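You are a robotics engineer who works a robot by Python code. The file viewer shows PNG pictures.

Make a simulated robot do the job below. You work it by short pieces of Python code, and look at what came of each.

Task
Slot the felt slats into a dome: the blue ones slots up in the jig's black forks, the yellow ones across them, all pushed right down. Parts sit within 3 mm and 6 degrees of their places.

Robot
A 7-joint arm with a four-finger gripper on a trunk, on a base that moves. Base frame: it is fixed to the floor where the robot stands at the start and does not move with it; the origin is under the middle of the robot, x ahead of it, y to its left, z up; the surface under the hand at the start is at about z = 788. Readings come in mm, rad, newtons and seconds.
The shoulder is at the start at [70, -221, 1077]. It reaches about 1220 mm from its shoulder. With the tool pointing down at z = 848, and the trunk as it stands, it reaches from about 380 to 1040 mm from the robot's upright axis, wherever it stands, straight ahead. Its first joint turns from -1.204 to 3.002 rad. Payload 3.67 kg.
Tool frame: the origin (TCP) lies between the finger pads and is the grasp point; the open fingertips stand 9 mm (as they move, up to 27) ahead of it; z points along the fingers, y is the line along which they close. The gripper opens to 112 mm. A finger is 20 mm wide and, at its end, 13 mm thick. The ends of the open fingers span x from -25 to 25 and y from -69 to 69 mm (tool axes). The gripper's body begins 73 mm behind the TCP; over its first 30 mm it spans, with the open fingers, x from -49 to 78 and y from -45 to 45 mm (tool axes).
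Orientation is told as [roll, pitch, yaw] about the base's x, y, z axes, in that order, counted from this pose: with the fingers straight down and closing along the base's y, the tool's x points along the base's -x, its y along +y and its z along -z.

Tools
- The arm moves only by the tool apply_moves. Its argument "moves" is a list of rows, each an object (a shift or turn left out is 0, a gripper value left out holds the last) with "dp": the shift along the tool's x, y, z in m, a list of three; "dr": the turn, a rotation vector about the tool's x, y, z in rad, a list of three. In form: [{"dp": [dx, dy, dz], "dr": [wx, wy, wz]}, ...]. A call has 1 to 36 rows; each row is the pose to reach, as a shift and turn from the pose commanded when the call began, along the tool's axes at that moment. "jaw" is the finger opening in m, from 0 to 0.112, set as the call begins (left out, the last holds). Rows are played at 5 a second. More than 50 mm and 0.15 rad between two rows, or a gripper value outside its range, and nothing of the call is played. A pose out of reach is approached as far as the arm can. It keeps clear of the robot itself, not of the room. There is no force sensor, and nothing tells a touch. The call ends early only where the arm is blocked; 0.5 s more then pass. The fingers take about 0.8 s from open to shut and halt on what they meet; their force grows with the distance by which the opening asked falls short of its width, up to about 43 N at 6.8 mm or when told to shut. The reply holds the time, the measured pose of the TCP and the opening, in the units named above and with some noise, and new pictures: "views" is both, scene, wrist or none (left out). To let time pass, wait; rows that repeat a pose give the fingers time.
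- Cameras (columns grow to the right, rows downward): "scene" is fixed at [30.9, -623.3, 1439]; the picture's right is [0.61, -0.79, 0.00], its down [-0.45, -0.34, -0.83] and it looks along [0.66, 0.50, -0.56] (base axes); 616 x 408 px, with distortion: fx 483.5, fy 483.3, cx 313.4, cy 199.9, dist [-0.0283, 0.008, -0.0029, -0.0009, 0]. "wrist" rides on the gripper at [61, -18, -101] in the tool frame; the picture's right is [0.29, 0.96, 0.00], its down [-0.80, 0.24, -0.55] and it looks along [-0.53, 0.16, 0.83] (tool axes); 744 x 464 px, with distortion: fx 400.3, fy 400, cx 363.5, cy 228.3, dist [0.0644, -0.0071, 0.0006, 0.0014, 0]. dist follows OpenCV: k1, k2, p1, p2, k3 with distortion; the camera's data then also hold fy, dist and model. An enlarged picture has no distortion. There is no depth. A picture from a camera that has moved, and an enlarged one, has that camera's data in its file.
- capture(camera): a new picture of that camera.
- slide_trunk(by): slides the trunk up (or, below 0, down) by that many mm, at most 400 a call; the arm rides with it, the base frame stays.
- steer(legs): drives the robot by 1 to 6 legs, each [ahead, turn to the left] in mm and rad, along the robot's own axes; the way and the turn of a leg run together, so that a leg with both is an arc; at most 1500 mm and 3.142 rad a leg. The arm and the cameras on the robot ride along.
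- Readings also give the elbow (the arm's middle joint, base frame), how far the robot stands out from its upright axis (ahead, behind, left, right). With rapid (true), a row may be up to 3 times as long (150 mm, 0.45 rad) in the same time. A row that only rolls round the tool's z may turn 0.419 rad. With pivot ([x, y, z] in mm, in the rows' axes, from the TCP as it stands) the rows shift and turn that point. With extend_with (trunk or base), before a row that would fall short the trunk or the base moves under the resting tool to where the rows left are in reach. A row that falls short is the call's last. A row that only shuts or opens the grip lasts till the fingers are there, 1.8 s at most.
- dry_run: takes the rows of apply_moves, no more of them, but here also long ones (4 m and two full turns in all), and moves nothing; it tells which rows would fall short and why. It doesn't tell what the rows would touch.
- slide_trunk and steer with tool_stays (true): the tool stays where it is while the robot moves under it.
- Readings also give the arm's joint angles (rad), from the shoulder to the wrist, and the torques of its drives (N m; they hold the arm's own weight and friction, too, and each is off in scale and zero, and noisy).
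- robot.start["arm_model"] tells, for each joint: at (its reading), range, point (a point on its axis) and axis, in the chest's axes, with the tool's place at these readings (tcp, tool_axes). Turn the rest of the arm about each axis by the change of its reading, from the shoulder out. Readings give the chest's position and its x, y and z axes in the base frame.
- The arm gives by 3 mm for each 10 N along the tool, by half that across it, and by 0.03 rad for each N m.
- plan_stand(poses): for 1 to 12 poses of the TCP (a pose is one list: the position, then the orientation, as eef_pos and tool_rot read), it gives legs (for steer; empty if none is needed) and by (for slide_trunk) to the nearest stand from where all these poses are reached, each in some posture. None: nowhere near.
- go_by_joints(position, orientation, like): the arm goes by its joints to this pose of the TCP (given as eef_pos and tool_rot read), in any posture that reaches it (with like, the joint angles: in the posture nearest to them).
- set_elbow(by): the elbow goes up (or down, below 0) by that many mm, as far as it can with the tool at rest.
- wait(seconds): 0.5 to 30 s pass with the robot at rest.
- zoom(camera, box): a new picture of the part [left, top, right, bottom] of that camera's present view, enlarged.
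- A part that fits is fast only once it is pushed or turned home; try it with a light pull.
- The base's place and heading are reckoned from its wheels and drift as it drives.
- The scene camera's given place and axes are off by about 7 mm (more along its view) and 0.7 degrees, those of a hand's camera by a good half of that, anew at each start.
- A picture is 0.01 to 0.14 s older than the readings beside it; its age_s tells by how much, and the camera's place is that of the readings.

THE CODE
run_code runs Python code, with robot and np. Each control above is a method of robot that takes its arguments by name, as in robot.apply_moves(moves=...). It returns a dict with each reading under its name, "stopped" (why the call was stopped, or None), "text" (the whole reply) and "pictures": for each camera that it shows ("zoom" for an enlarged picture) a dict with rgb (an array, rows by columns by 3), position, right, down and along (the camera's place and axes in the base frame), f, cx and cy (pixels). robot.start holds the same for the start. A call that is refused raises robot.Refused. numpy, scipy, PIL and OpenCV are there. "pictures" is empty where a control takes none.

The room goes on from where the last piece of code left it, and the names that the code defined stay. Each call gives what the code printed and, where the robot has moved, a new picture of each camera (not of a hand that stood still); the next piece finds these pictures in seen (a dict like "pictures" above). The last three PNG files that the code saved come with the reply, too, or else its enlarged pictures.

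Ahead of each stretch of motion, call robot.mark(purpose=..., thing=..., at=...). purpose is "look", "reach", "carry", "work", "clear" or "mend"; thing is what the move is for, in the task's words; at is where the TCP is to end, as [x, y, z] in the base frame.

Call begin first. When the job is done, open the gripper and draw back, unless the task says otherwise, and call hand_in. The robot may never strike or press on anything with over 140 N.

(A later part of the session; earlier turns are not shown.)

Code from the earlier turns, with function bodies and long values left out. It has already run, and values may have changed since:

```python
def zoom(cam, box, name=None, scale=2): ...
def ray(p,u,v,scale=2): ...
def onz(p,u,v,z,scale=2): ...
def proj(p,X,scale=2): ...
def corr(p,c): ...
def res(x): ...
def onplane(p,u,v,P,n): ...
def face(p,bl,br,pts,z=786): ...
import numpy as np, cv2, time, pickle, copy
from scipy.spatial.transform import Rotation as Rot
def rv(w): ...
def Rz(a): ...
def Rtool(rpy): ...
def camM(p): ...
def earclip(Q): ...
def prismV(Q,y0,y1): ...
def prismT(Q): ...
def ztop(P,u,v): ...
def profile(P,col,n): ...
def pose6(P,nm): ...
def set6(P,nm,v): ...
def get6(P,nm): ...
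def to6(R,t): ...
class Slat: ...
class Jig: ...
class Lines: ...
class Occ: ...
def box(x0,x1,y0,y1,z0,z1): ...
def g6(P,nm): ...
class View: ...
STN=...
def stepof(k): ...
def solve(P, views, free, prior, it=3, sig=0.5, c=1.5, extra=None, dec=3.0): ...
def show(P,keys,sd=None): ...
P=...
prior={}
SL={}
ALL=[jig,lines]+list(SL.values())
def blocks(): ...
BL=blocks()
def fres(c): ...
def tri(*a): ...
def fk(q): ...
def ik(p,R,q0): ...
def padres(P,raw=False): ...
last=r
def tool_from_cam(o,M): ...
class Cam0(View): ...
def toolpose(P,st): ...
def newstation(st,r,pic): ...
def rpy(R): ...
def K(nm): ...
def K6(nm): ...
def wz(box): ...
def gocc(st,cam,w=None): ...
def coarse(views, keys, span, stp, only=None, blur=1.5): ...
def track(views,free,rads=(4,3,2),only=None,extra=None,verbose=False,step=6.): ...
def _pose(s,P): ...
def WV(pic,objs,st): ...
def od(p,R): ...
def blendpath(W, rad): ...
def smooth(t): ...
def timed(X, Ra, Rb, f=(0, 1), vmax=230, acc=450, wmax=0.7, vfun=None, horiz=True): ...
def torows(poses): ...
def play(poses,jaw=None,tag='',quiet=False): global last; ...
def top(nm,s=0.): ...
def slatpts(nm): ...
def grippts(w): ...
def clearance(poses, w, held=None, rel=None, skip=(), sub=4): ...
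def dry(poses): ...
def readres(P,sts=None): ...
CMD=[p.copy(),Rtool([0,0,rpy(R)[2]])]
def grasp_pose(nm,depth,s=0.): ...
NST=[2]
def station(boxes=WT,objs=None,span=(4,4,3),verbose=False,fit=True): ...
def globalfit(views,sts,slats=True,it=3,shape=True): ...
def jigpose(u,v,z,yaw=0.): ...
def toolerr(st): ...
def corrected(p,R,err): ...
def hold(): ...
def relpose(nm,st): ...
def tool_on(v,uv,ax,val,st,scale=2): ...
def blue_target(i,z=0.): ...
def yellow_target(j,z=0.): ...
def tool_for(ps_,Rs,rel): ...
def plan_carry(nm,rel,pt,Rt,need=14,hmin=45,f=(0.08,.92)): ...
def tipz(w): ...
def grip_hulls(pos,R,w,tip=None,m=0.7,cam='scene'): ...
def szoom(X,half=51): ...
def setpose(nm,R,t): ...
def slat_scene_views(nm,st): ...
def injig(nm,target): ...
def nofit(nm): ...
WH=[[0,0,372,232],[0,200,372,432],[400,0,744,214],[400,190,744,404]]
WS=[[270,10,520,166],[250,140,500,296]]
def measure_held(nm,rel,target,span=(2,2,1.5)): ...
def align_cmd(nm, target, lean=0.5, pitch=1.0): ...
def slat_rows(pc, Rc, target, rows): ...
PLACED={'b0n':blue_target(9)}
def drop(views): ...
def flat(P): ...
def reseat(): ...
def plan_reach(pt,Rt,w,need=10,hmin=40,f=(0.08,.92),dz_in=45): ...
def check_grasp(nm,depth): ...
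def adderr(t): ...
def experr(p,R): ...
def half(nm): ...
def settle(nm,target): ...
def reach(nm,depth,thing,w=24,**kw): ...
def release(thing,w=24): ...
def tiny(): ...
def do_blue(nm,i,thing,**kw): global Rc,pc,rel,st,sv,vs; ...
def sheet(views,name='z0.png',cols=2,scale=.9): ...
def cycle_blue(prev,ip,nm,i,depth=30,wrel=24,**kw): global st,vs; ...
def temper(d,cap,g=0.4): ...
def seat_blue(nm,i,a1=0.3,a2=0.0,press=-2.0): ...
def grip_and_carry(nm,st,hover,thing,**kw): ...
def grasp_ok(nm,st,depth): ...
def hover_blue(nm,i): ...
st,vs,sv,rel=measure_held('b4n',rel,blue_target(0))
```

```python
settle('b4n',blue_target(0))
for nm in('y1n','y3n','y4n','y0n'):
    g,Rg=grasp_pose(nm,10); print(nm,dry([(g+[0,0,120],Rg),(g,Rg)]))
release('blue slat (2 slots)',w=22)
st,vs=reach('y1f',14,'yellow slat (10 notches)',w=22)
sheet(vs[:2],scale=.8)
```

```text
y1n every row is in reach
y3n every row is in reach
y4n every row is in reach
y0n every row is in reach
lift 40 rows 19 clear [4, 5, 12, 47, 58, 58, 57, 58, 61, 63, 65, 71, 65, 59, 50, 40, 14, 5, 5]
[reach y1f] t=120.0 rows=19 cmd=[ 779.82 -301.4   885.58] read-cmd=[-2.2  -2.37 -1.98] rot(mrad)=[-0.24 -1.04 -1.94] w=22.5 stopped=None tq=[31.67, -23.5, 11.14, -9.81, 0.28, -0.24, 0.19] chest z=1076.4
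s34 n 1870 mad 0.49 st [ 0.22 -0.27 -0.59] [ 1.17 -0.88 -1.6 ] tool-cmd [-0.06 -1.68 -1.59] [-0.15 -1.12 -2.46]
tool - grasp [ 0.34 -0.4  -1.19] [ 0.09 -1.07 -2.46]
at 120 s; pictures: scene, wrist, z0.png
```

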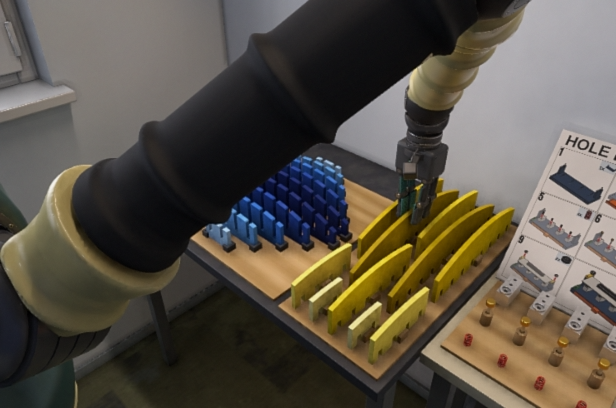

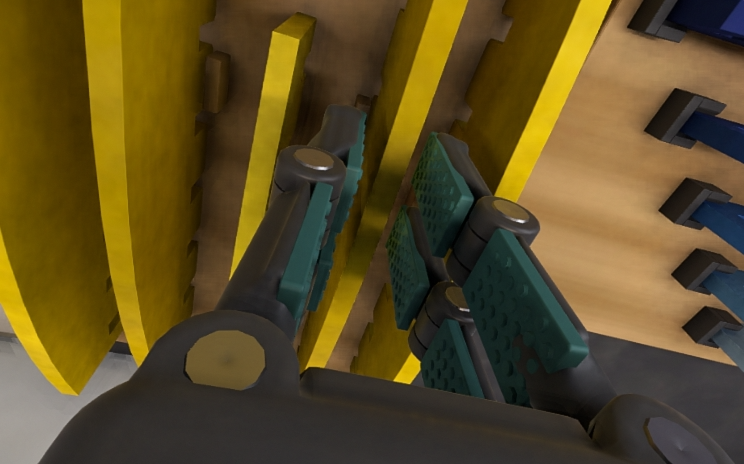

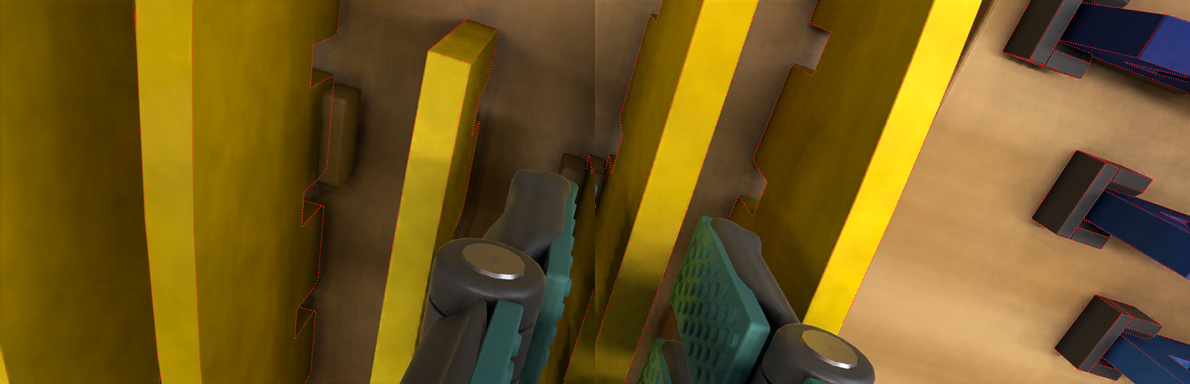

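```python
def hover_yellow(nm,j):
    pt,Rt=yellow_target(j); return pt+[0,0,top(nm)+7],Rt
def plan_carry(nm,rel,pt,Rt,need=12,hmin=45,f=(0.08,.92)):
    z0=CMD[0][2]; yel=nm[0]=='y'
    for h in range(hmin,200,6):
        zc=max(z0+h,pt[2]+(16 if yel else 30))
        X=blendpath([CMD[0],np.r_[CMD[0][:2],zc],np.r_[pt[:2],zc],pt],[(min(32,zc-z0-22),70),(50 if yel else 70,min(40,zc-pt[2]-(3 if yel else 8)))])
        vf=lambda x:(45+5*(x[2]-z0) if np.linalg.norm(x[:2]-CMD[0][:2])<3 else 999)
        ps=timed(X,CMD[1],Rt,f=f,vfun=vf); c=clearance(ps,9,nm,rel)
        bad=[d for (p,R),(d,_) in zip(ps,c) if np.linalg.norm(p[:2]-CMD[0][:2])>3 and np.linalg.norm(p[:2]-pt[:2])>12]
        if min(bad)>=need: break
    print('lift',h,'rows',len(ps),'clear',[int(d) for d,_ in c])
    return ps
rel=grip_and_carry('y1f',st,hover_yellow('y1f',5),'yellow slat (10 notches) across the blue ones')
st,vs,sv,rel=measure_held('y1f',rel,yellow_target(5)); adderr(st)
sheet([vs[4]]+sv)
```

```text
[close] t=121.0 rows=1 cmd=[ 779.82 -301.4   885.58] read-cmd=[-2.2  -2.17 -1.68] rot(mrad)=[-0.02  0.95 -1.94] w=9.4 stopped=None tq=[32.77, -22.4, 11.53, -9.77, 0.02, -0.09, 0.09] chest z=1076.4
lift 45 rows 12 clear [19, 21, 30, 19, 25, 51, 38, 29, 24, 21, 15, 7]
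[carry y1f] t=123.8 rows=12 cmd=[712.37  16.46 975.37] read-cmd=[ 0.3  -1.48  1.03] rot(mrad)=[ 0.41  1.85 -2.02] w=9.4 stopped=None tq=[37.21, -5.06, 9.2, -12.28, 0.12, -0.33, -0.02] chest z=1076.4
s35 n 3307 mad 0.37 st [-0.3  -0.11  0.31] [ 1.24 -1.49 -2.06] tool-cmd [ 0.68 -0.68  0.85] [ 0.6   0.36 -2.62]
slat n [196, 49, 325, 380, 251] mad 0.45 sd [0.03 0.02 0.02 0.26 0.24 0.24]
in hand [ 0.45  0.44 96.63] [-8.15  1.93 -3.09]
y1f: along 0.98 across 0.36 up 92.04 | lean 8.5 pitch 1.5 yaw 0.5 mrad | ends across 0.25,0.46 up 92.32,91.77
at 124 s; pictures: scene, wrist, z0.png
```

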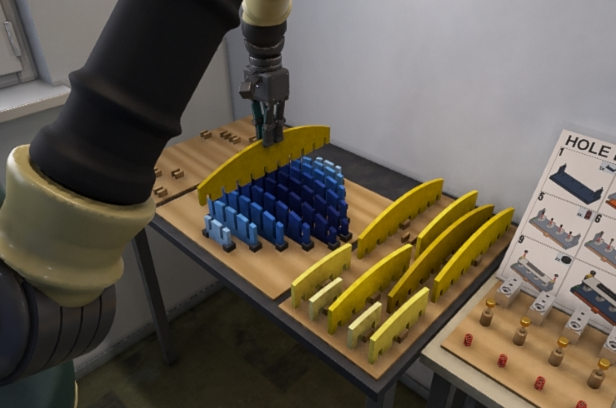

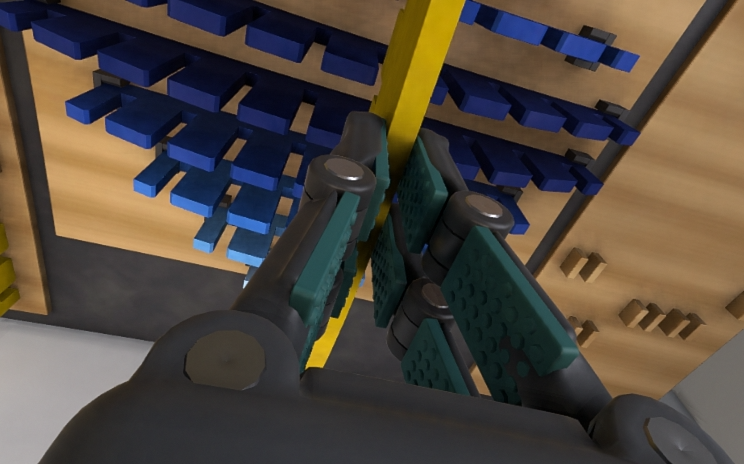

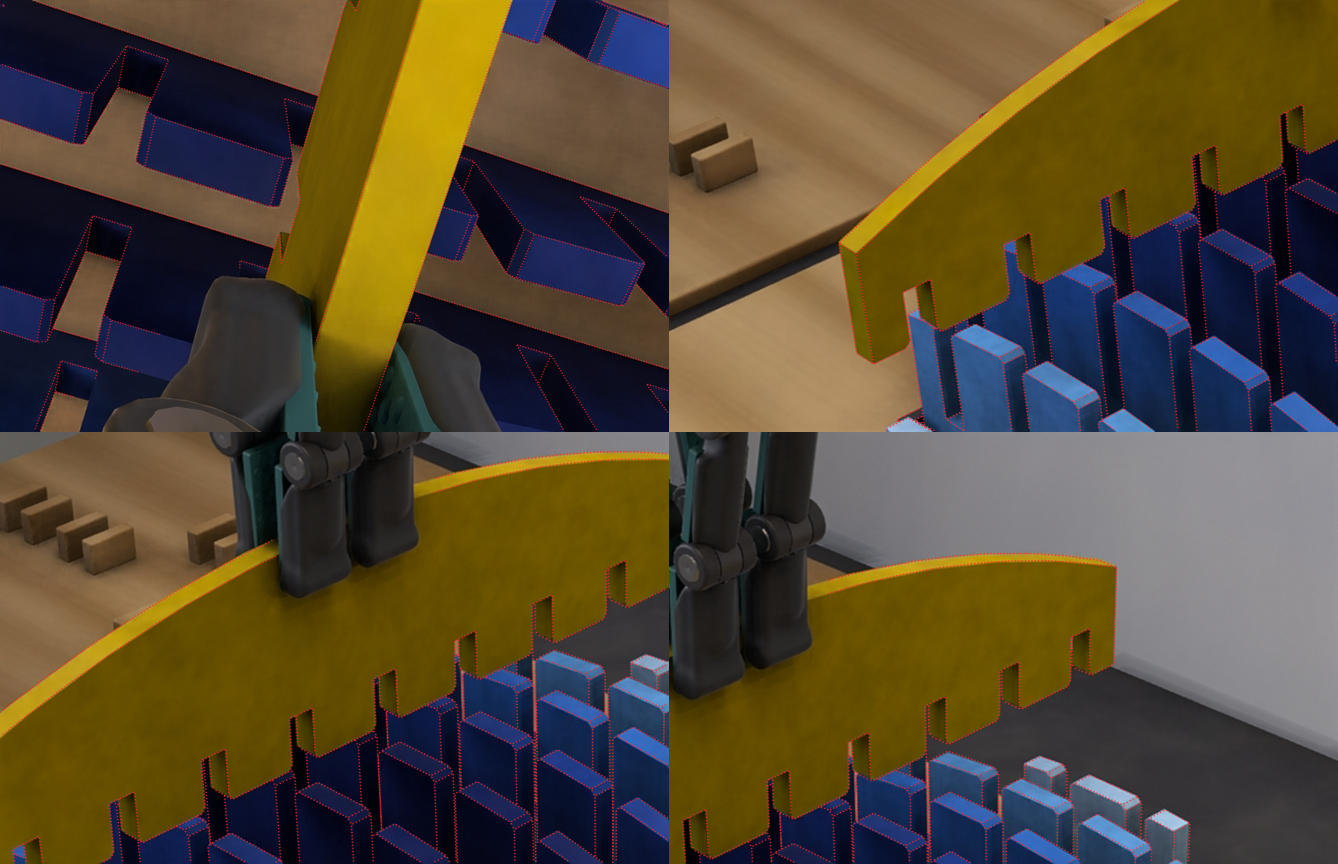

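```python
def zstop(nm,j,rel,w=16,margin=1.0):
    v=abs((j-4.5)*P['pit']); vin=max(v-(w/2+11),0)
    return ztop(P,P['pit']/2,vin)+margin-(rel[1][2]-tipz(12))
def insert_yellow(nm,j,rel):
    tg=yellow_target(j); pc,Rc=align_cmd(nm,tg,lean=0.7); d=tg[1].T@(pose6(P,nm)[1]-tg[0])
    a=0.15+temper(d[0],.8); b=temper(d[1],.8); z1=zstop(nm,j,rel); z0=d[2]
    zs=[z0-2,z0-8]; rest=zs[-1]-(z1+7); n=max(1,int(np.ceil(rest/15))); zs+=list(zs[-1]-rest*np.arange(1,n+1)/n)+[z1+2,z1]
    ps=slat_rows(pc,Rc,tg,[(a,b,z,0) for z in zs]); print('z rows',np.round(zs,1))
    robot.mark(purpose='carry',thing='yellow slat into the blue slots',at=ps[-1][0].round(1).tolist())
    play(ps,tag='insert '+nm)
def slat_scene_views(nm,st):
    R,t=pose6(P,nm); L=SL[nm].n/2*P['pit']; ss=[0] if SL[nm].n<=4 else ([-L*.5,L*.5] if SL[nm].n<=8 else [-L*.7,0,L*.7])
    return [View(szoom(t+R@[a,0,top(nm,a)*(.7 if nm[0]=='y' else .5)-5]),'scene',ALL+[gocc(st,'scene'),BL]) for a in ss]
insert_yellow('y1f',5,rel)
st,vs,sv,rel=measure_held('y1f',rel,yellow_target(5))
sheet([vs[4]]+sv)
```

```text
z rows [90.  84.  71.9 59.8 47.6 35.5 23.3 18.3 16.3]
[insert y1f] t=125.9 rows=9 cmd=[711.83  16.87 899.67] read-cmd=[-0.58 -0.9   0.53] rot(mrad)=[ 0.76 -3.77 -2.48] w=9.4 stopped=None tq=[39.67, -1.77, 8.55, -11.12, 0.05, -0.19, -0.05] chest z=1076.4
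s36 n 3264 mad 0.74 st [-0.07  1.25  1.4 ] [-1.61 -0.22 -1.31] tool-cmd [0.09 0.02 1.04] [-0.82 -4.92 -2.12]
slat n [168, 43, 182, 167, 89] mad 0.59 sd [0.07 0.03 0.03 0.35 0.4  0.48]
in hand [ 0.1   0.49 97.64] [-5.59  2.01 -3.14]
y1f: along 0.76 across 0.73 up 15.53 | lean -0.9 pitch -5.3 yaw 0.6 mrad | ends across 0.63,0.84 up 14.52,16.54
at 126 s; pictures: scene, wrist, z0.png
```

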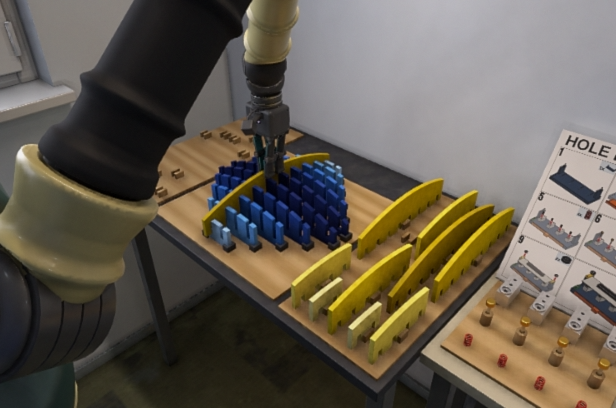

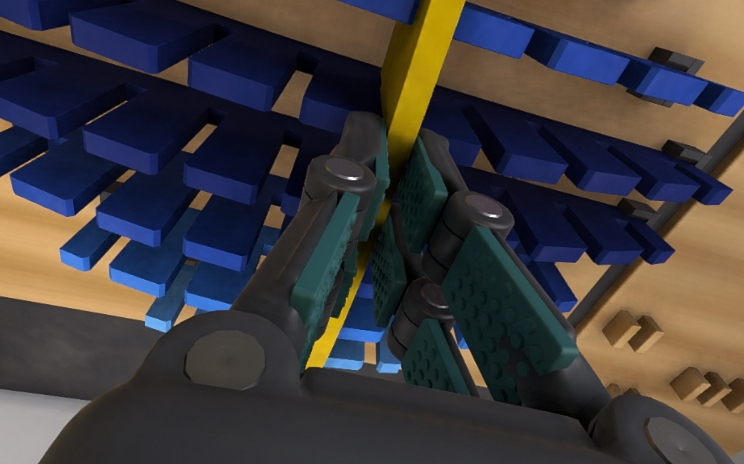

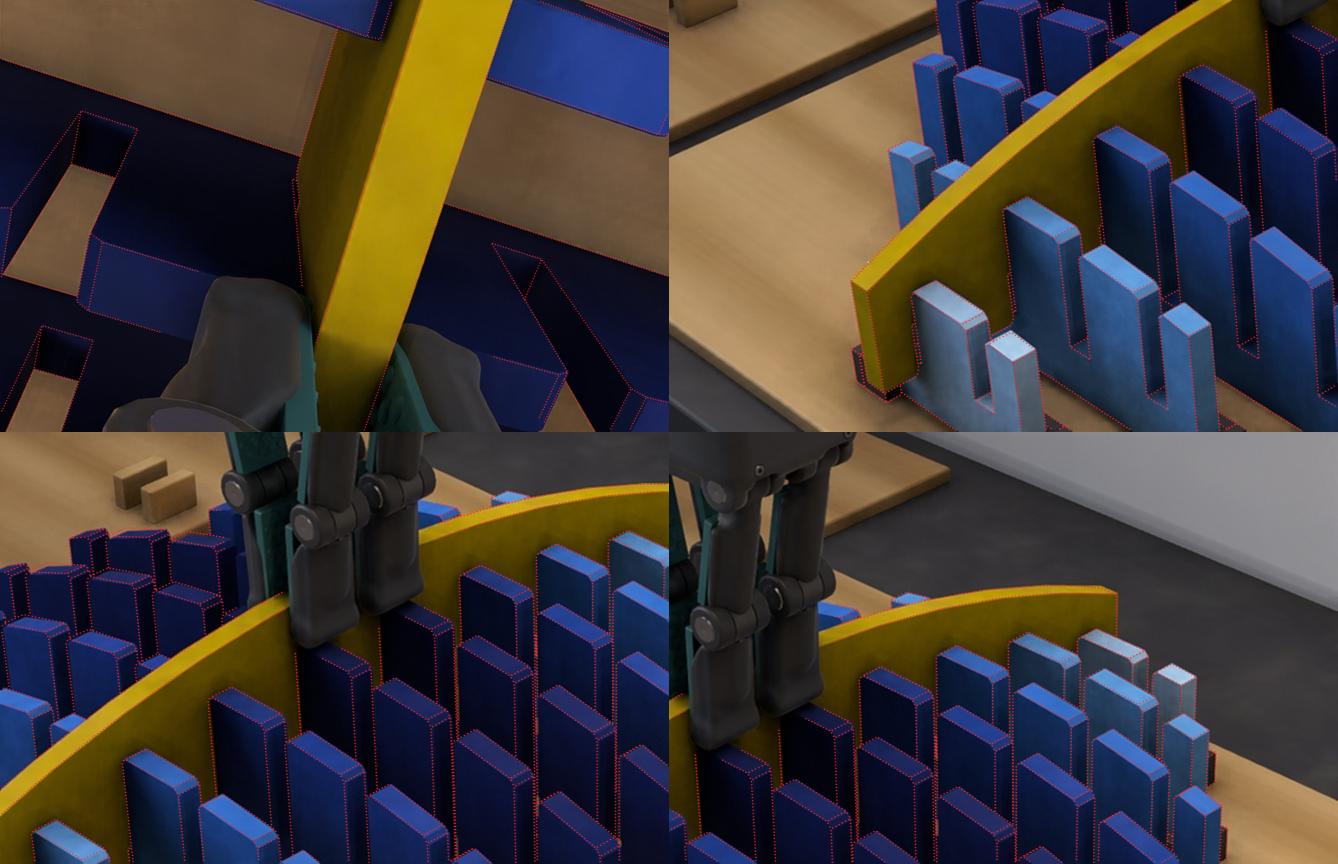

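```python
def measure_free(nm,target,zspan=(-2,20)):
    st=f's{NST[0]}'; NST[0]+=1
    pics=[wz(b) for b in WH+WS]; newstation(st,last,pics[0])
    others=[o.nm for o in ALL if o.nm!=nm]
    vs=[WV(q,ALL+[gocc(st,'wrist'),BL],st) for q in pics]; STN[st]['views']=vs
    coarse(vs[:4],K(st)[:3],(4,4,3),(.5,.5,1),only=others); o=track(vs,K(st),only=others)
    for v in vs: v.objs=ALL+[gocc(st,'wrist'),BL]
    p,R=toolpose(P,st)
    print(st,'n',o['n'],'mad',round(o['mad'],2),'tool-cmd',p-CMD[0],1000*Rot.from_matrix(R@CMD[1].T).as_rotvec())
    setpose(nm,target[1],target[0]+[0,0,np.mean(zspan)]); sv=slat_scene_views(nm,st); L=half(nm)
    coarse(sv+vs[4:],[nm+'.z',nm+'.ry'],((zspan[1]-zspan[0])/2,8/L),(.5,.5/L),only=[nm],blur=2)
    for k,sd in zip(K6(nm),(1,1,3.,.01,.02,.005)): prior[k]=(P[k],sd)
    o=track(vs[4:]+sv,K6(nm),only=[nm],rads=(4.5,3,2)); print('slat n',[sum(len(x[1]) for x in v.obs) for v in vs[4:]+sv],'mad',round(o['mad'],2))
    injig(nm,target)
    return st,vs,sv
robot.mark(purpose='work',thing='push yellow slat right down',at=(CMD[0]-[0,0,3]).round(1).tolist())
play(hold(),jaw=16,tag='open')
st,vs,sv=measure_free('y1f',yellow_target(5))
sheet([vs[4]]+sv)
```

```text
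[open] t=126.5 rows=1 cmd=[711.83  16.87 899.67] read-cmd=[-0.78 -0.5   0.23] rot(mrad)=[ 0.76 -3.77 -2.48] w=15.8 stopped=None tq=[39.83, -3.47, 8.36, -10.58, 0.21, -0.43, 0.04] chest z=1076.4
s37 n 3216 mad 0.8 tool-cmd [-0.12  0.26  0.79] [ 0.02 -3.87 -2.49]
slat n [173, 56, 89, 61, 32] mad 1.08
y1f: along -1.14 across 0.38 up 3.70 | lean 1.3 pitch 41.9 yaw 2.9 mrad | ends across -0.18,0.93 up 11.69,-4.29
at 127 s; pictures: scene, wrist, z0.png
```

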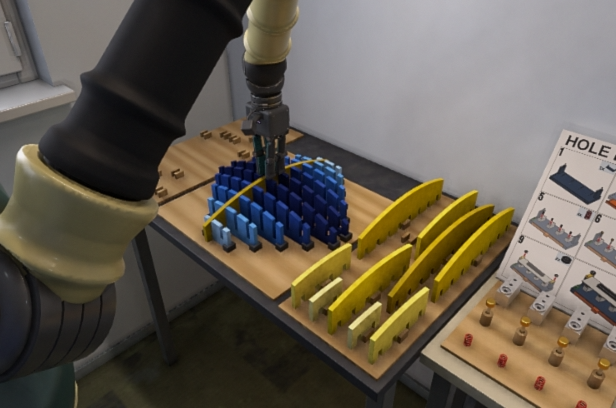

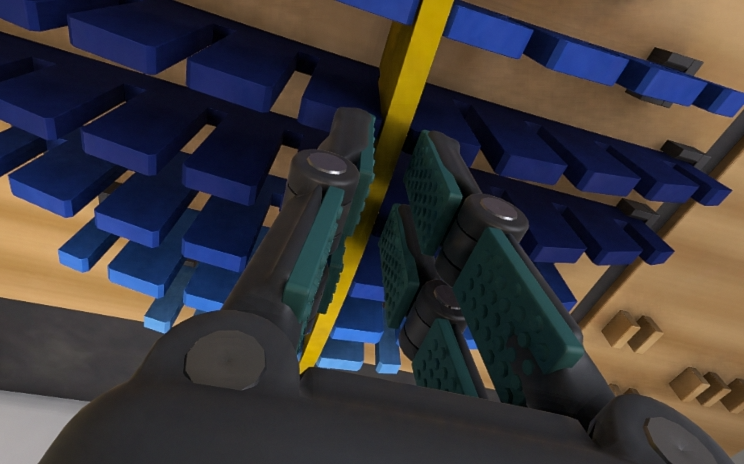

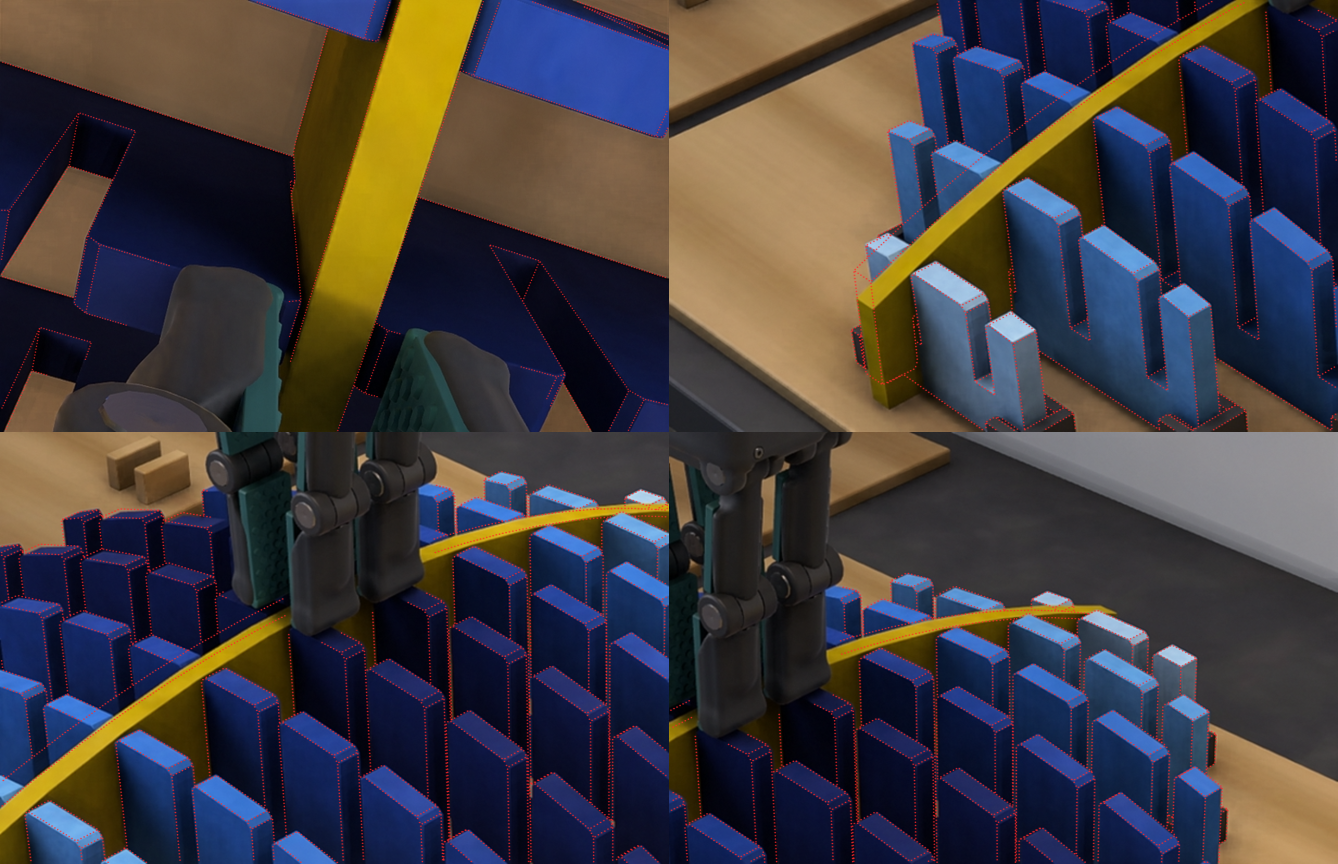

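```python
def yellowish(v):
    # copy of the view whose picture keeps only the yellow (for the coarse search)
    a=v.p['rgb'].astype(np.float32); m=np.clip(((a[...,1]-a[...,2])/(a[...,1]+8)-0.12)*6,0,1)*np.clip((a[...,1]/(a[...,0]+1)-0.70)*20,0,1)
    u=copy.copy(v); u.p=dict(v.p); u.p['rgb']=(a*m[...,None]).astype(np.uint8)
    if hasattr(u,'img'): del u.img
    return u
def fit_free(nm,target,wv,sv,starts=(0,5,10,15)):
    L=half(nm); best=None; ys=[yellowish(v) for v in sv]
    for z in starts:
        setpose(nm,target[1],target[0]+[0,0,z])
        coarse(ys,[nm+'.z',nm+'.ry'],(3,3/L),(.5,.5/L),only=[nm],blur=1.5)
        for k,sd in zip(K6(nm),(.7,.5,3.,.005,.02,.003)): prior[k]=(P[k],sd)
        o=track(sv,K6(nm),only=[nm],rads=(4,2.5))
        r=np.concatenate([v.resid(P,x) for v in sv for x in v.obs] or [np.zeros(0)]); ntot=sum((np.array([v.objs[int(i)].nm==nm for i in v.S[:,0]])).sum() for v in sv)
        sc=(np.abs(r)<0.7).sum()/max(ntot,1)
        if best is None or sc>best[0]: best=(sc,get6(P,nm))
        if sc>0.6: break
    set6(P,nm,best[1])
    for k,sd in zip(K6(nm),(.7,.5,3.,.005,.02,.003)): prior[k]=(P[k],sd)
    o=track(wv+sv,K6(nm),only=[nm],rads=(4,3,2)); print('score',round(best[0],2),'slat n',[sum(len(x[1]) for x in v.obs) for v in wv+sv],'mad',round(o['mad'],2))
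    return injig(nm,target)
fit_free('y1f',yellow_target(5),vs[4:],sv)
sheet([vs[4]]+sv)
```

```text
score 0.86 slat n [39, 0, 173, 142, 65] mad 0.44
y1f: along -0.35 across 0.92 up -0.10 | lean 8.8 pitch 4.9 yaw 6.4 mrad | ends across -0.30,2.13 up 0.82,-1.03
at 127 s; pictures: z0.png
```

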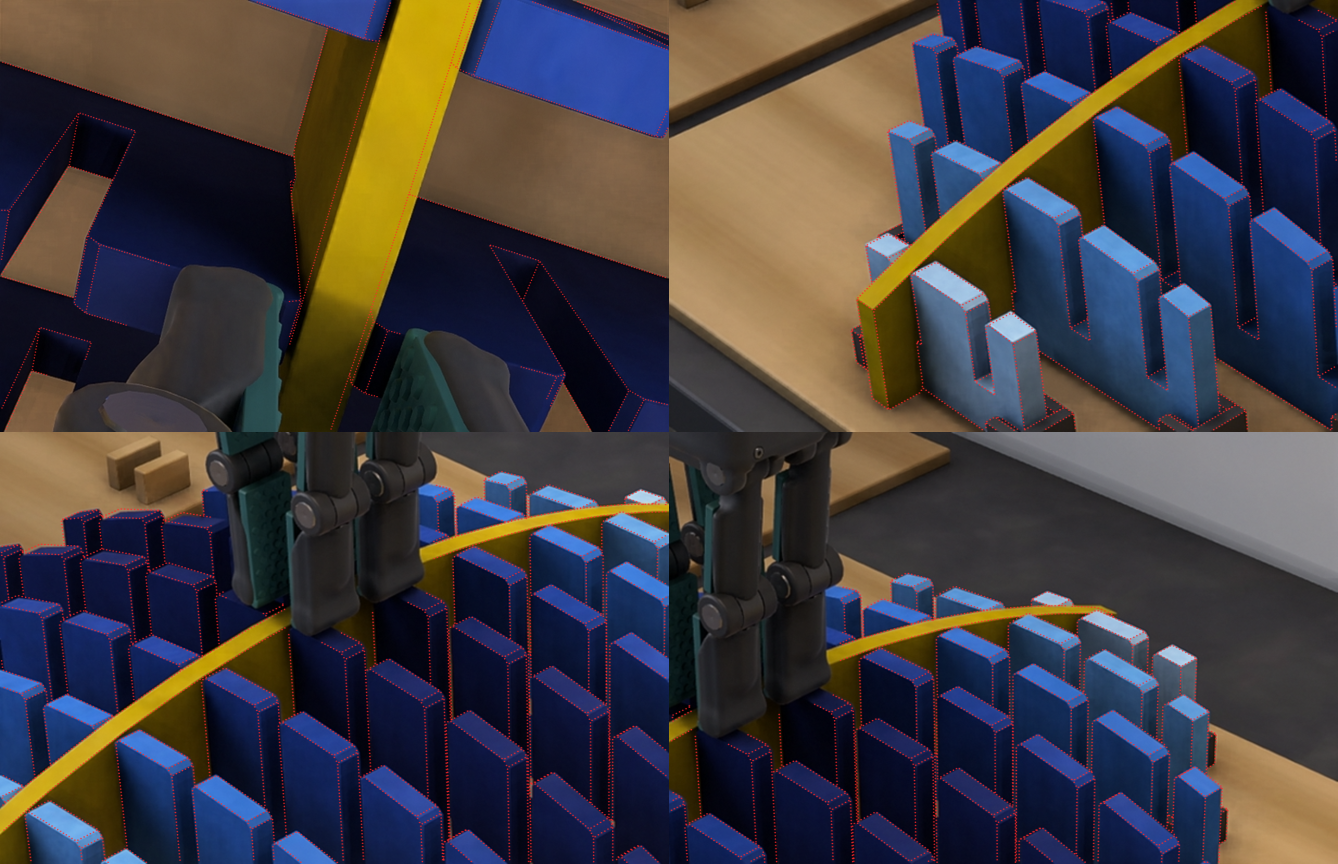

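```python
def fit_free(nm,target,wv,sv,starts=(0,5,10,15)):
    L=half(nm); best=None; ys=[yellowish(v) for v in sv]; SD=(.7,.5,3.,.005,.02,0.25/L)
    for z in starts:
        setpose(nm,target[1],target[0]+[0,0,z]); base=get6(P,nm)
        coarse(ys,[nm+'.z',nm+'.ry'],(3,3/L),(.5,.5/L),only=[nm],blur=1.5)
        for k,sd in zip(K6(nm),SD): prior[k]=(P[k],sd)
        o=track(sv,[nm+'.x',nm+'.z',nm+'.ry'],only=[nm],rads=(4,2.5))
        r=np.concatenate([v.resid(P,x) for v in sv for x in v.obs] or [np.zeros(0)]); ntot=sum((np.array([v.objs[int(i)].nm==nm for i in v.S[:,0]])).sum() for v in sv)
        sc=(np.abs(r)<0.8).sum()/max(ntot,1)
        if best is None or sc>best[0]: best=(sc,get6(P,nm))
        if sc>0.6: break
    set6(P,nm,best[1])
    for k,sd in zip(K6(nm),SD): prior[k]=(P[k],sd)
    o=track(wv+sv,K6(nm),only=[nm],rads=(8,5,3,2)); print('score',round(best[0],2),'slat n',[sum(len(x[1]) for x in v.obs) for v in wv+sv],'mad',round(o['mad'],2))
    return injig(nm,target)
def measure_free(nm,target):
    st=f's{NST[0]}'; NST[0]+=1
    pics=[wz(b) for b in WH+WS]; newstation(st,last,pics[0])
    others=[o.nm for o in ALL if o.nm!=nm]; setpose(nm,target[1],target[0]+[0,0,2])
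    vs=[WV(q,ALL+[gocc(st,'wrist'),BL],st) for q in pics]; STN[st]['views']=vs
    coarse(vs[:4],K(st)[:3],(4,4,3),(.5,.5,1),only=others); o=track(vs,K(st),only=others)
    for v in vs: v.objs=ALL+[gocc(st,'wrist'),BL]
    p,R=toolpose(P,st)
    print(st,'n',o['n'],'mad',round(o['mad'],2),'tool-cmd',p-CMD[0],1000*Rot.from_matrix(R@CMD[1].T).as_rotvec())
    sv=slat_scene_views(nm,st); d,w=fit_free(nm,target,vs[4:],sv)
    return st,vs,sv,d,w
def press_yellow(nm,j,st,over=3.):
    pt,Rt=yellow_target(j); v=(j-4.5)*P['pit']; p,R=toolpose(P,st)
    goal=pt+Rt@[0,4*v/171,top(nm)+tipz(1)]; d=goal-p
    c=CMD[0]+d; gap=-d[2]
    ps=[(np.r_[c[:2],CMD[0][2]-min(gap*.3,gap-1.5)],CMD[1].copy()),(c+[0,0,0.5],CMD[1].copy()),(c-[0,0,over],CMD[1].copy())]
    robot.mark(purpose='work',thing='push yellow slat right down',at=goal.round(1).tolist())
    play(ps,jaw=1,tag='press '+nm)
d,w=fit_free('y1f',yellow_target(5),vs[4:],sv)
press_yellow('y1f',5,st)
st,vs,sv,d,w=measure_free('y1f',yellow_target(5))
p,R=toolpose(P,st); print('tips over slat top',p[2]-tipz(1)-P['jig.z']-top('y1f'))
sheet([vs[4]]+sv)
```

```text
score 0.9 slat n [176, 57, 174, 143, 66] mad 0.54
y1f: along 0.47 across 0.83 up -0.85 | lean -4.2 pitch 0.8 yaw 0.9 mrad | ends across 0.65,1.01 up -0.69,-1.01
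[press y1f] t=127.6 rows=3 cmd=[711.85  16.23 894.52] read-cmd=[-1.48 -2.16  2.18] rot(mrad)=[ 0.76 -3.77 -2.48] w=0.0 stopped=None tq=[34.62, -3.71, 7.75, -7.98, 0.67, 0.04, 0.14] chest z=1076.5
s38 n 3362 mad 0.66 tool-cmd [0.63 0.59 2.81] [ 0.73 -4.06 -2.04]
score 0.9 slat n [31, 0, 168, 143, 67] mad 0.4
y1f: along 0.38 across 0.87 up -0.60 | lean 0.4 pitch 1.2 yaw 1.2 mrad | ends across 0.64,1.11 up -0.37,-0.83
tips over slat top -0.9767792595857259
at 128 s; pictures: scene, wrist, z0.png
```

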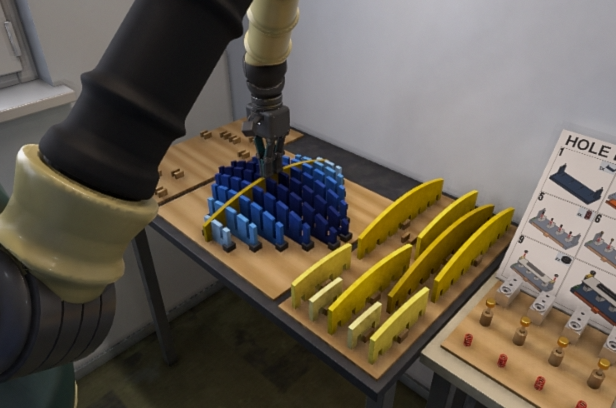

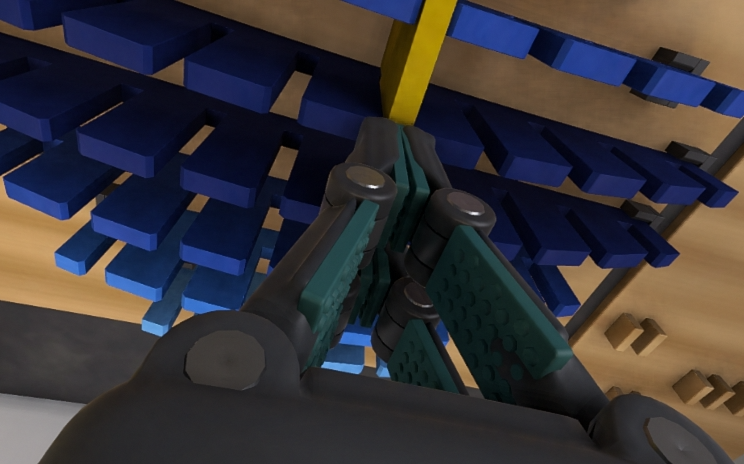

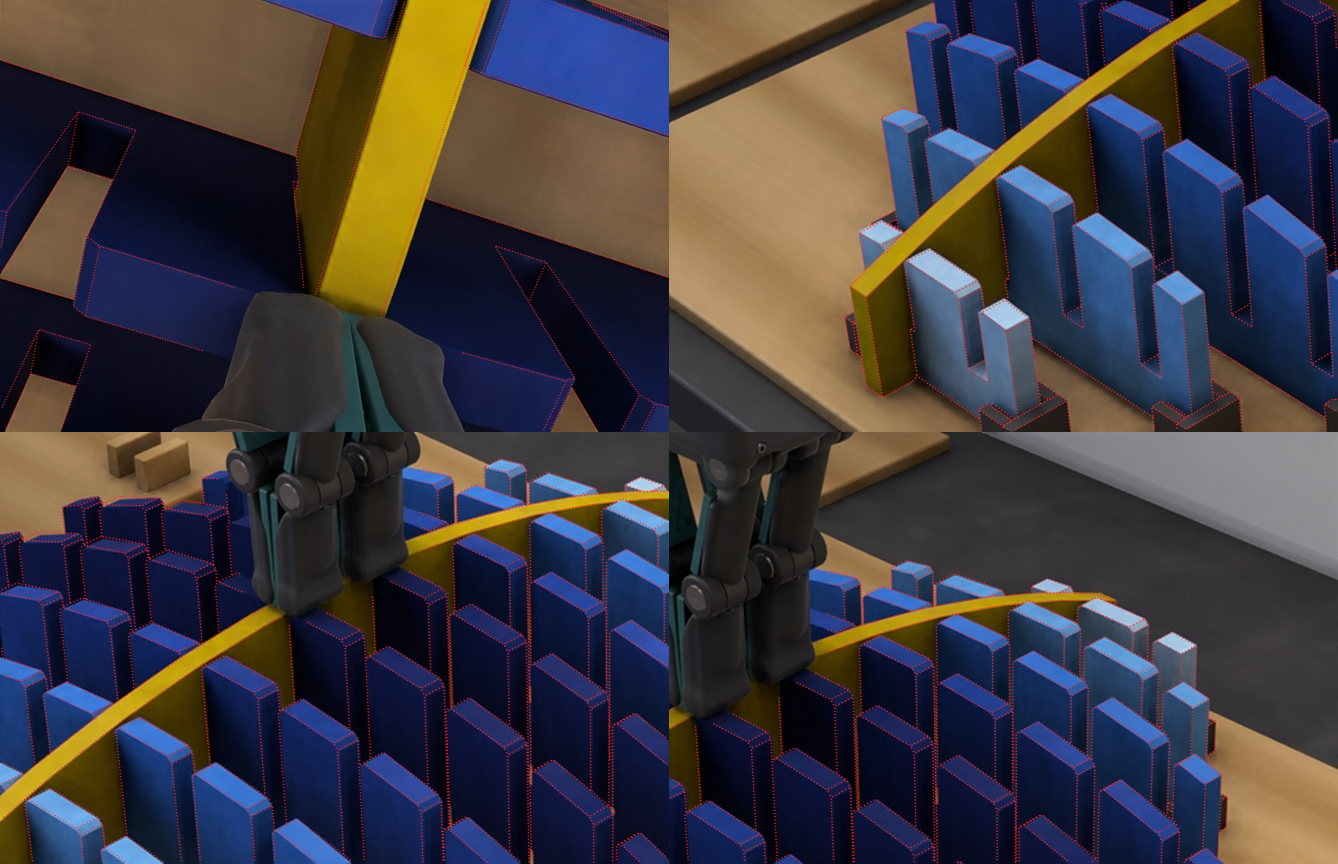

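```python
def refit_dome(views,st=None,verbose=True,z=False):
    free=list(K(st)) if st else []
    for nm,(pt,Rt) in PLACED.items():
        b=to6(Rt,pt)
        for k,m,sd in zip(K6(nm),b,(.6,.6,.3 if z else .01,.004,.3/half(nm) if z else 1e-5,.4/half(nm))): prior[k]=(m,sd); free.append(k)
    o=track(views,free,rads=(4,3,2))
    if verbose:
        print('dome mad',round(o['mad'],2))
        out=[]
        for nm,(pt,Rt) in PLACED.items():
            R,t=pose6(P,nm); d=Rt.T@(t-pt); out.append(f"{nm}({d[0]:.1f},{d[1]:.1f}"+(f",{d[2]:.1f})" if z else ")"))
        print(' '.join(out))
def settle(nm,target):
    PLACED[nm]=target; P[nm+'.z']=target[0][2]; P[nm+'.rx']=0.; P[nm+'.ry']=0.
settle('y1f',yellow_target(5))
refit_dome(vs+sv,st)
robot.mark(purpose='clear',thing='yellow slat (10 notches)',at=(CMD[0]+[0,0,18]).round(1).tolist())
play([(CMD[0]+[0,0,z],CMD[1].copy()) for z in(7,18)],tag='lift',quiet=True)
def plan_reach(pt,Rt,w,need=10,hmin=20,f=(0.08,.92),dz_in=45):
    z0=CMD[0][2]
    for h in range(hmin,200,6):
        zc=max(z0+h,pt[2]+dz_in+25)
        X=blendpath([CMD[0],np.r_[CMD[0][:2],zc],np.r_[pt[:2],zc],pt],[(min(35,zc-z0-4),70),(70,min(40,zc-pt[2]-dz_in+5))])
        vf=lambda x:(60+3*(x[2]-pt[2]) if np.linalg.norm(x[:2]-pt[:2])<3 else 999)
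        ps=timed(X,CMD[1],Rt,f=f,vfun=vf); c=clearance(ps,w)
        bad=[d for (p,R),(d,_) in zip(ps,c) if np.linalg.norm(p[:2]-CMD[0][:2])>2 and np.linalg.norm(p[:2]-pt[:2])>2]
        if min(bad)>=need: break
    print('lift',h,'rows',len(ps),'clear',[int(d) for d,_ in c])
    return ps
st,vs=reach('y3f',13,'yellow slat (10 notches)',w=24)
sheet(vs[:2],scale=.7)
```

```text
dome mad 0.42
b0n(0.5,0.1) b2n(0.5,0.1) b1f(0.3,0.3) b2f(0.2,0.2) b0f(0.3,0.1) b4f(0.3,0.0) b3f(0.1,-0.3) b1n(0.3,0.1) b3n(0.3,0.3) b4n(-0.1,0.3) y1f(0.0,-0.1)
lift 20 rows 14 clear [15, 27, 43, 50, 54, 62, 59, 56, 55, 53, 39, 14, 5, 5]
[reach y3f] t=131.7 rows=14 cmd=[ 770.42 -386.66  887.71] read-cmd=[-1.   -1.37 -0.71] rot(mrad)=[-1.49  5.09 -3.98] w=24.0 stopped=None tq=[27.54, -30.15, 11.65, -8.38, 0.1, -0.21, 0.11] chest z=1076.4
s39 n 857 mad 0.39 st [ 0.34 -0.45 -0.94] [-1.07  0.86 -0.81] tool-cmd [-0.58 -1.71 -0.7 ] [-1.58  4.94 -4.39]
tool - grasp [-0.51 -0.1   0.85] [-2.07  5.84 -1.98]
at 132 s; pictures: scene, wrist, z0.png
```

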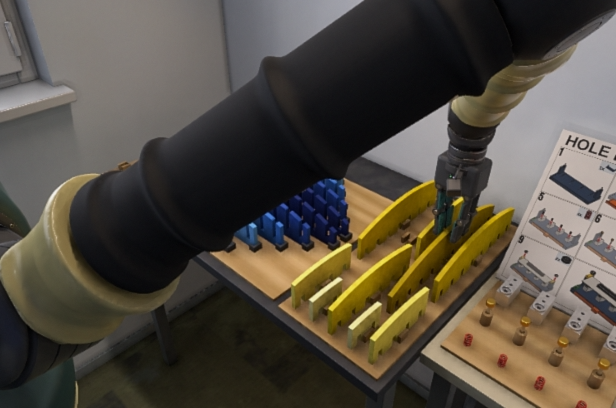

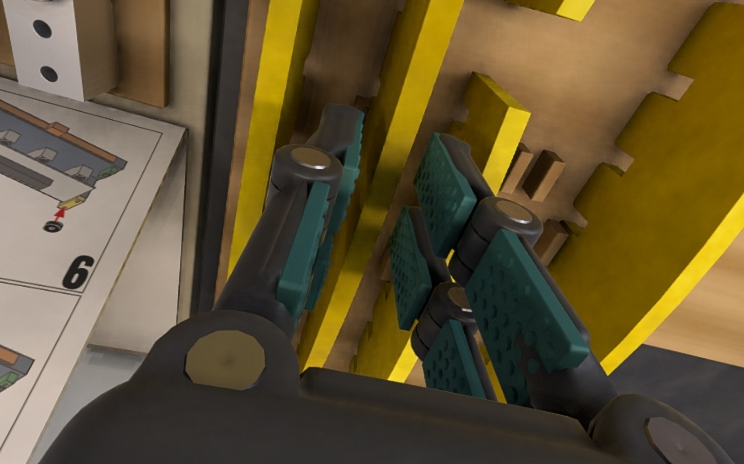

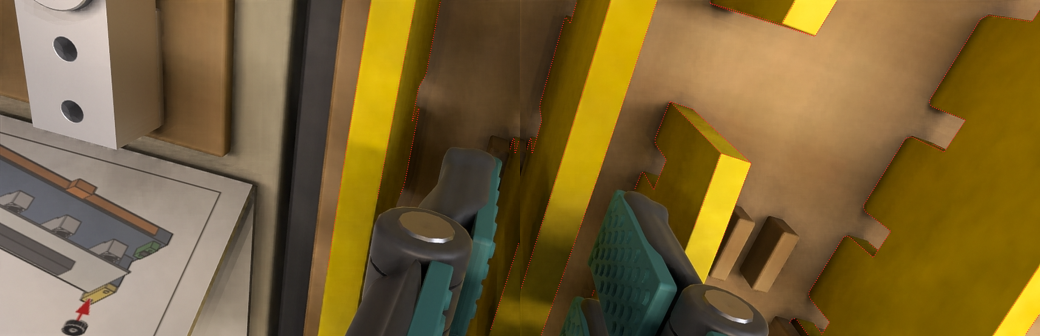

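```python
board_w=wz([0,100,230,400]); BW=WV(board_w,[],st)
def press_yellow(nm,j,st,over=3.):
    pt,Rt=yellow_target(j); v=(j-4.5)*P['pit']; p,R=toolpose(P,st)
    goal=pt+Rt@[0,4*v/171,top(nm)+tipz(1)]; d=goal-p
    c=CMD[0]+d; gap=-d[2]; Q=CMD[1].copy()
    ps=[(np.r_[c[:2],CMD[0][2]-min(gap*.3,gap-1.5)],Q),(c+[0,0,0.5],Q),(c-[0,0,over],Q),(c-[0,0,over],Q),(c+[0,0,5],Q),(c+[0,0,18],Q)]
    robot.mark(purpose='work',thing='push yellow slat right down',at=goal.round(1).tolist())
    play(ps,jaw=1,tag='press '+nm,quiet=True)
def do_yellow(nm,j,stage=0):
    global st,vs,sv,rel
    thing=f'yellow slat ({SL[nm].n} notches)'; tg=yellow_target(j)
    if stage==0:
        rel=grip_and_carry(nm,st,hover_yellow(nm,j),thing+' across the blue ones')
        st,vs,sv,rel=measure_held(nm,rel,tg); adderr(st)
        R,t=pose6(P,nm); d=tg[1].T@(t-tg[0]); r=np.concatenate([v.resid(P,o) for v in vs[4:]+sv for o in v.obs]); nsv=[sum(len(o[1]) for o in v.obs) for v in sv]
        ok=abs(d[0])<3.5 and abs(d[1])<3.5 and abs(d[2]-top(nm)-7)<4 and np.median(np.abs(r))*1.48<0.8 and min(nsv)>(100 if SL[nm].n>2 else 50)
        if not ok: sheet([vs[4]]+sv); print('CHECK hover'); return
    if stage<=1:
        insert_yellow(nm,j,rel); z1=zstop(nm,j,rel)
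        st,vs,sv,rel=measure_held(nm,rel,tg); R,t=pose6(P,nm); d=tg[1].T@(t-tg[0])
        if not(abs(d[0])<1.5 and abs(d[1])<1.5 and abs(d[2]-z1)<2.6): sheet([vs[4]]+sv); print('CHECK insert'); return
    if stage<=2:
        robot.mark(purpose='carry',thing=thing+': let it sink into the slots',at=CMD[0].round(1).tolist())
        play(hold(),jaw=16,tag='open',quiet=True)
        st,vs,sv,d,w=measure_free(nm,tg)
        if d[2]>2 or abs(w[1])*half(nm)>2: sheet([vs[4]]+sv); print('CHECK drop'); return
    press_yellow(nm,j,st)
    st,vs,sv,d,w=measure_free(nm,tg)
    settle(nm,tg); refit_dome(vs+sv,st)
    sheet([vs[4]]+sv,scale=.8)
do_yellow('y3f',4)
```

```text
[close] t=132.2 rows=1 cmd=[ 770.42 -386.66  887.71] read-cmd=[-2.71  0.22 -0.51] rot(mrad)=[-1.49  5.09 -3.98] w=9.6 stopped=None tq=[28.19, -28.33, 12.59, -10.7, -0.01, -0.34, 0.02] chest z=1076.4
lift 45 rows 13 clear [19, 25, 30, 23, 30, 25, 26, 49, 35, 27, 21, 14, 6]
[carry y3f] t=135.4 rows=13 cmd=[706.46 -21.1  977.21] read-cmd=[ 0.07 -0.96  0.59] rot(mrad)=[ 1.37 -1.68 -5.52] w=9.6 stopped=None tq=[34.9, -4.6, 9.0, -12.73, -0.06, -0.51, 0.06] chest z=1076.6
s40 n 3727 mad 0.38 st [0.41 0.98 1.32] [ 0.82 -1.49 -0.1 ] tool-cmd [ 0.04 -0.78  1.99] [ 0.98 -3.84 -3.37]
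slat n [192, 45, 354, 343, 224] mad 0.43 sd [0.03 0.02 0.02 0.26 0.24 0.23]
in hand [-1.17 -0.13 99.91] [-0.59 -2.23 -3.02]
y3f: along -0.13 across -0.20 up 91.74 | lean 1.4 pitch -0.4 yaw 2.2 mrad | ends across -0.62,0.22 up 91.66,91.82
z rows [89.7 83.7 71.  58.3 45.5 32.8 20.1 15.1 13.1]
[insert y3f] t=137.5 rows=9 cmd=[706.75 -20.91 898.54] read-cmd=[-0.93 -1.06  0.56] rot(mrad)=[ 2.32 -2.21 -3.31] w=9.6 stopped=None tq=[39.94, -4.72, 7.72, -10.65, -0.04, -0.35, 0.08] chest z=1076.3
s41 n 3717 mad 0.47 st [-0.56 -1.12  0.53] [ 0.09 -1.07 -0.36] tool-cmd [-0.15 -1.12  0.94] [ 0.75 -3.56 -1.39]
slat n [151, 37, 191, 161, 81] mad 0.53 sd [0.07 0.04 0.03 0.38 0.41 0.48]
in hand [ -0.97  -0.08 100.33] [ 0.12 -1.97 -4.4 ]
y3f: along -0.27 across -0.41 up 11.60 | lean -0.5 pitch 0.5 yaw 3.4 mrad | ends across -1.05,0.23 up 11.70,11.50
s42 n 3453 mad 0.56 tool-cmd [-0.44 -1.06  0.87] [ 1.79 -4.02 -1.65]
score 0.91 slat n [164, 63, 185, 157, 76] mad 0.46
y3f: along -0.62 across -0.03 up 0.08 | lean -1.9 pitch 1.8 yaw 3.2 mrad | ends across -0.63,0.57 up 0.42,-0.26
s43 n 4086 mad 0.58 tool-cmd [-0.49 -1.31  0.07] [ 2.4  -4.75 -1.64]
score 0.9 slat n [126, 0, 185, 196, 114] mad 0.46
y3f: along -0.56 across -0.05 up 0.13 | lean -1.7 pitch 1.7 yaw 3.0 mrad | ends across -0.62,0.52 up 0.44,-0.19
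dome mad 0.39
b0n(0.1,-0.0) b2n(-0.3,-0.1) b1f(-0.1,0.1) b2f(-0.0,0.1) b0f(-0.5,0.0) b4f(0.0,-0.0) b3f(0.0,-0.3) b1n(0.1,-0.0) b3n(0.3,-0.1) b4n(-0.2,0.2) y1f(0.0,0.2) y3f(-0.3,0.1)
at 140 s; pictures: scene, wrist, z0.png
```

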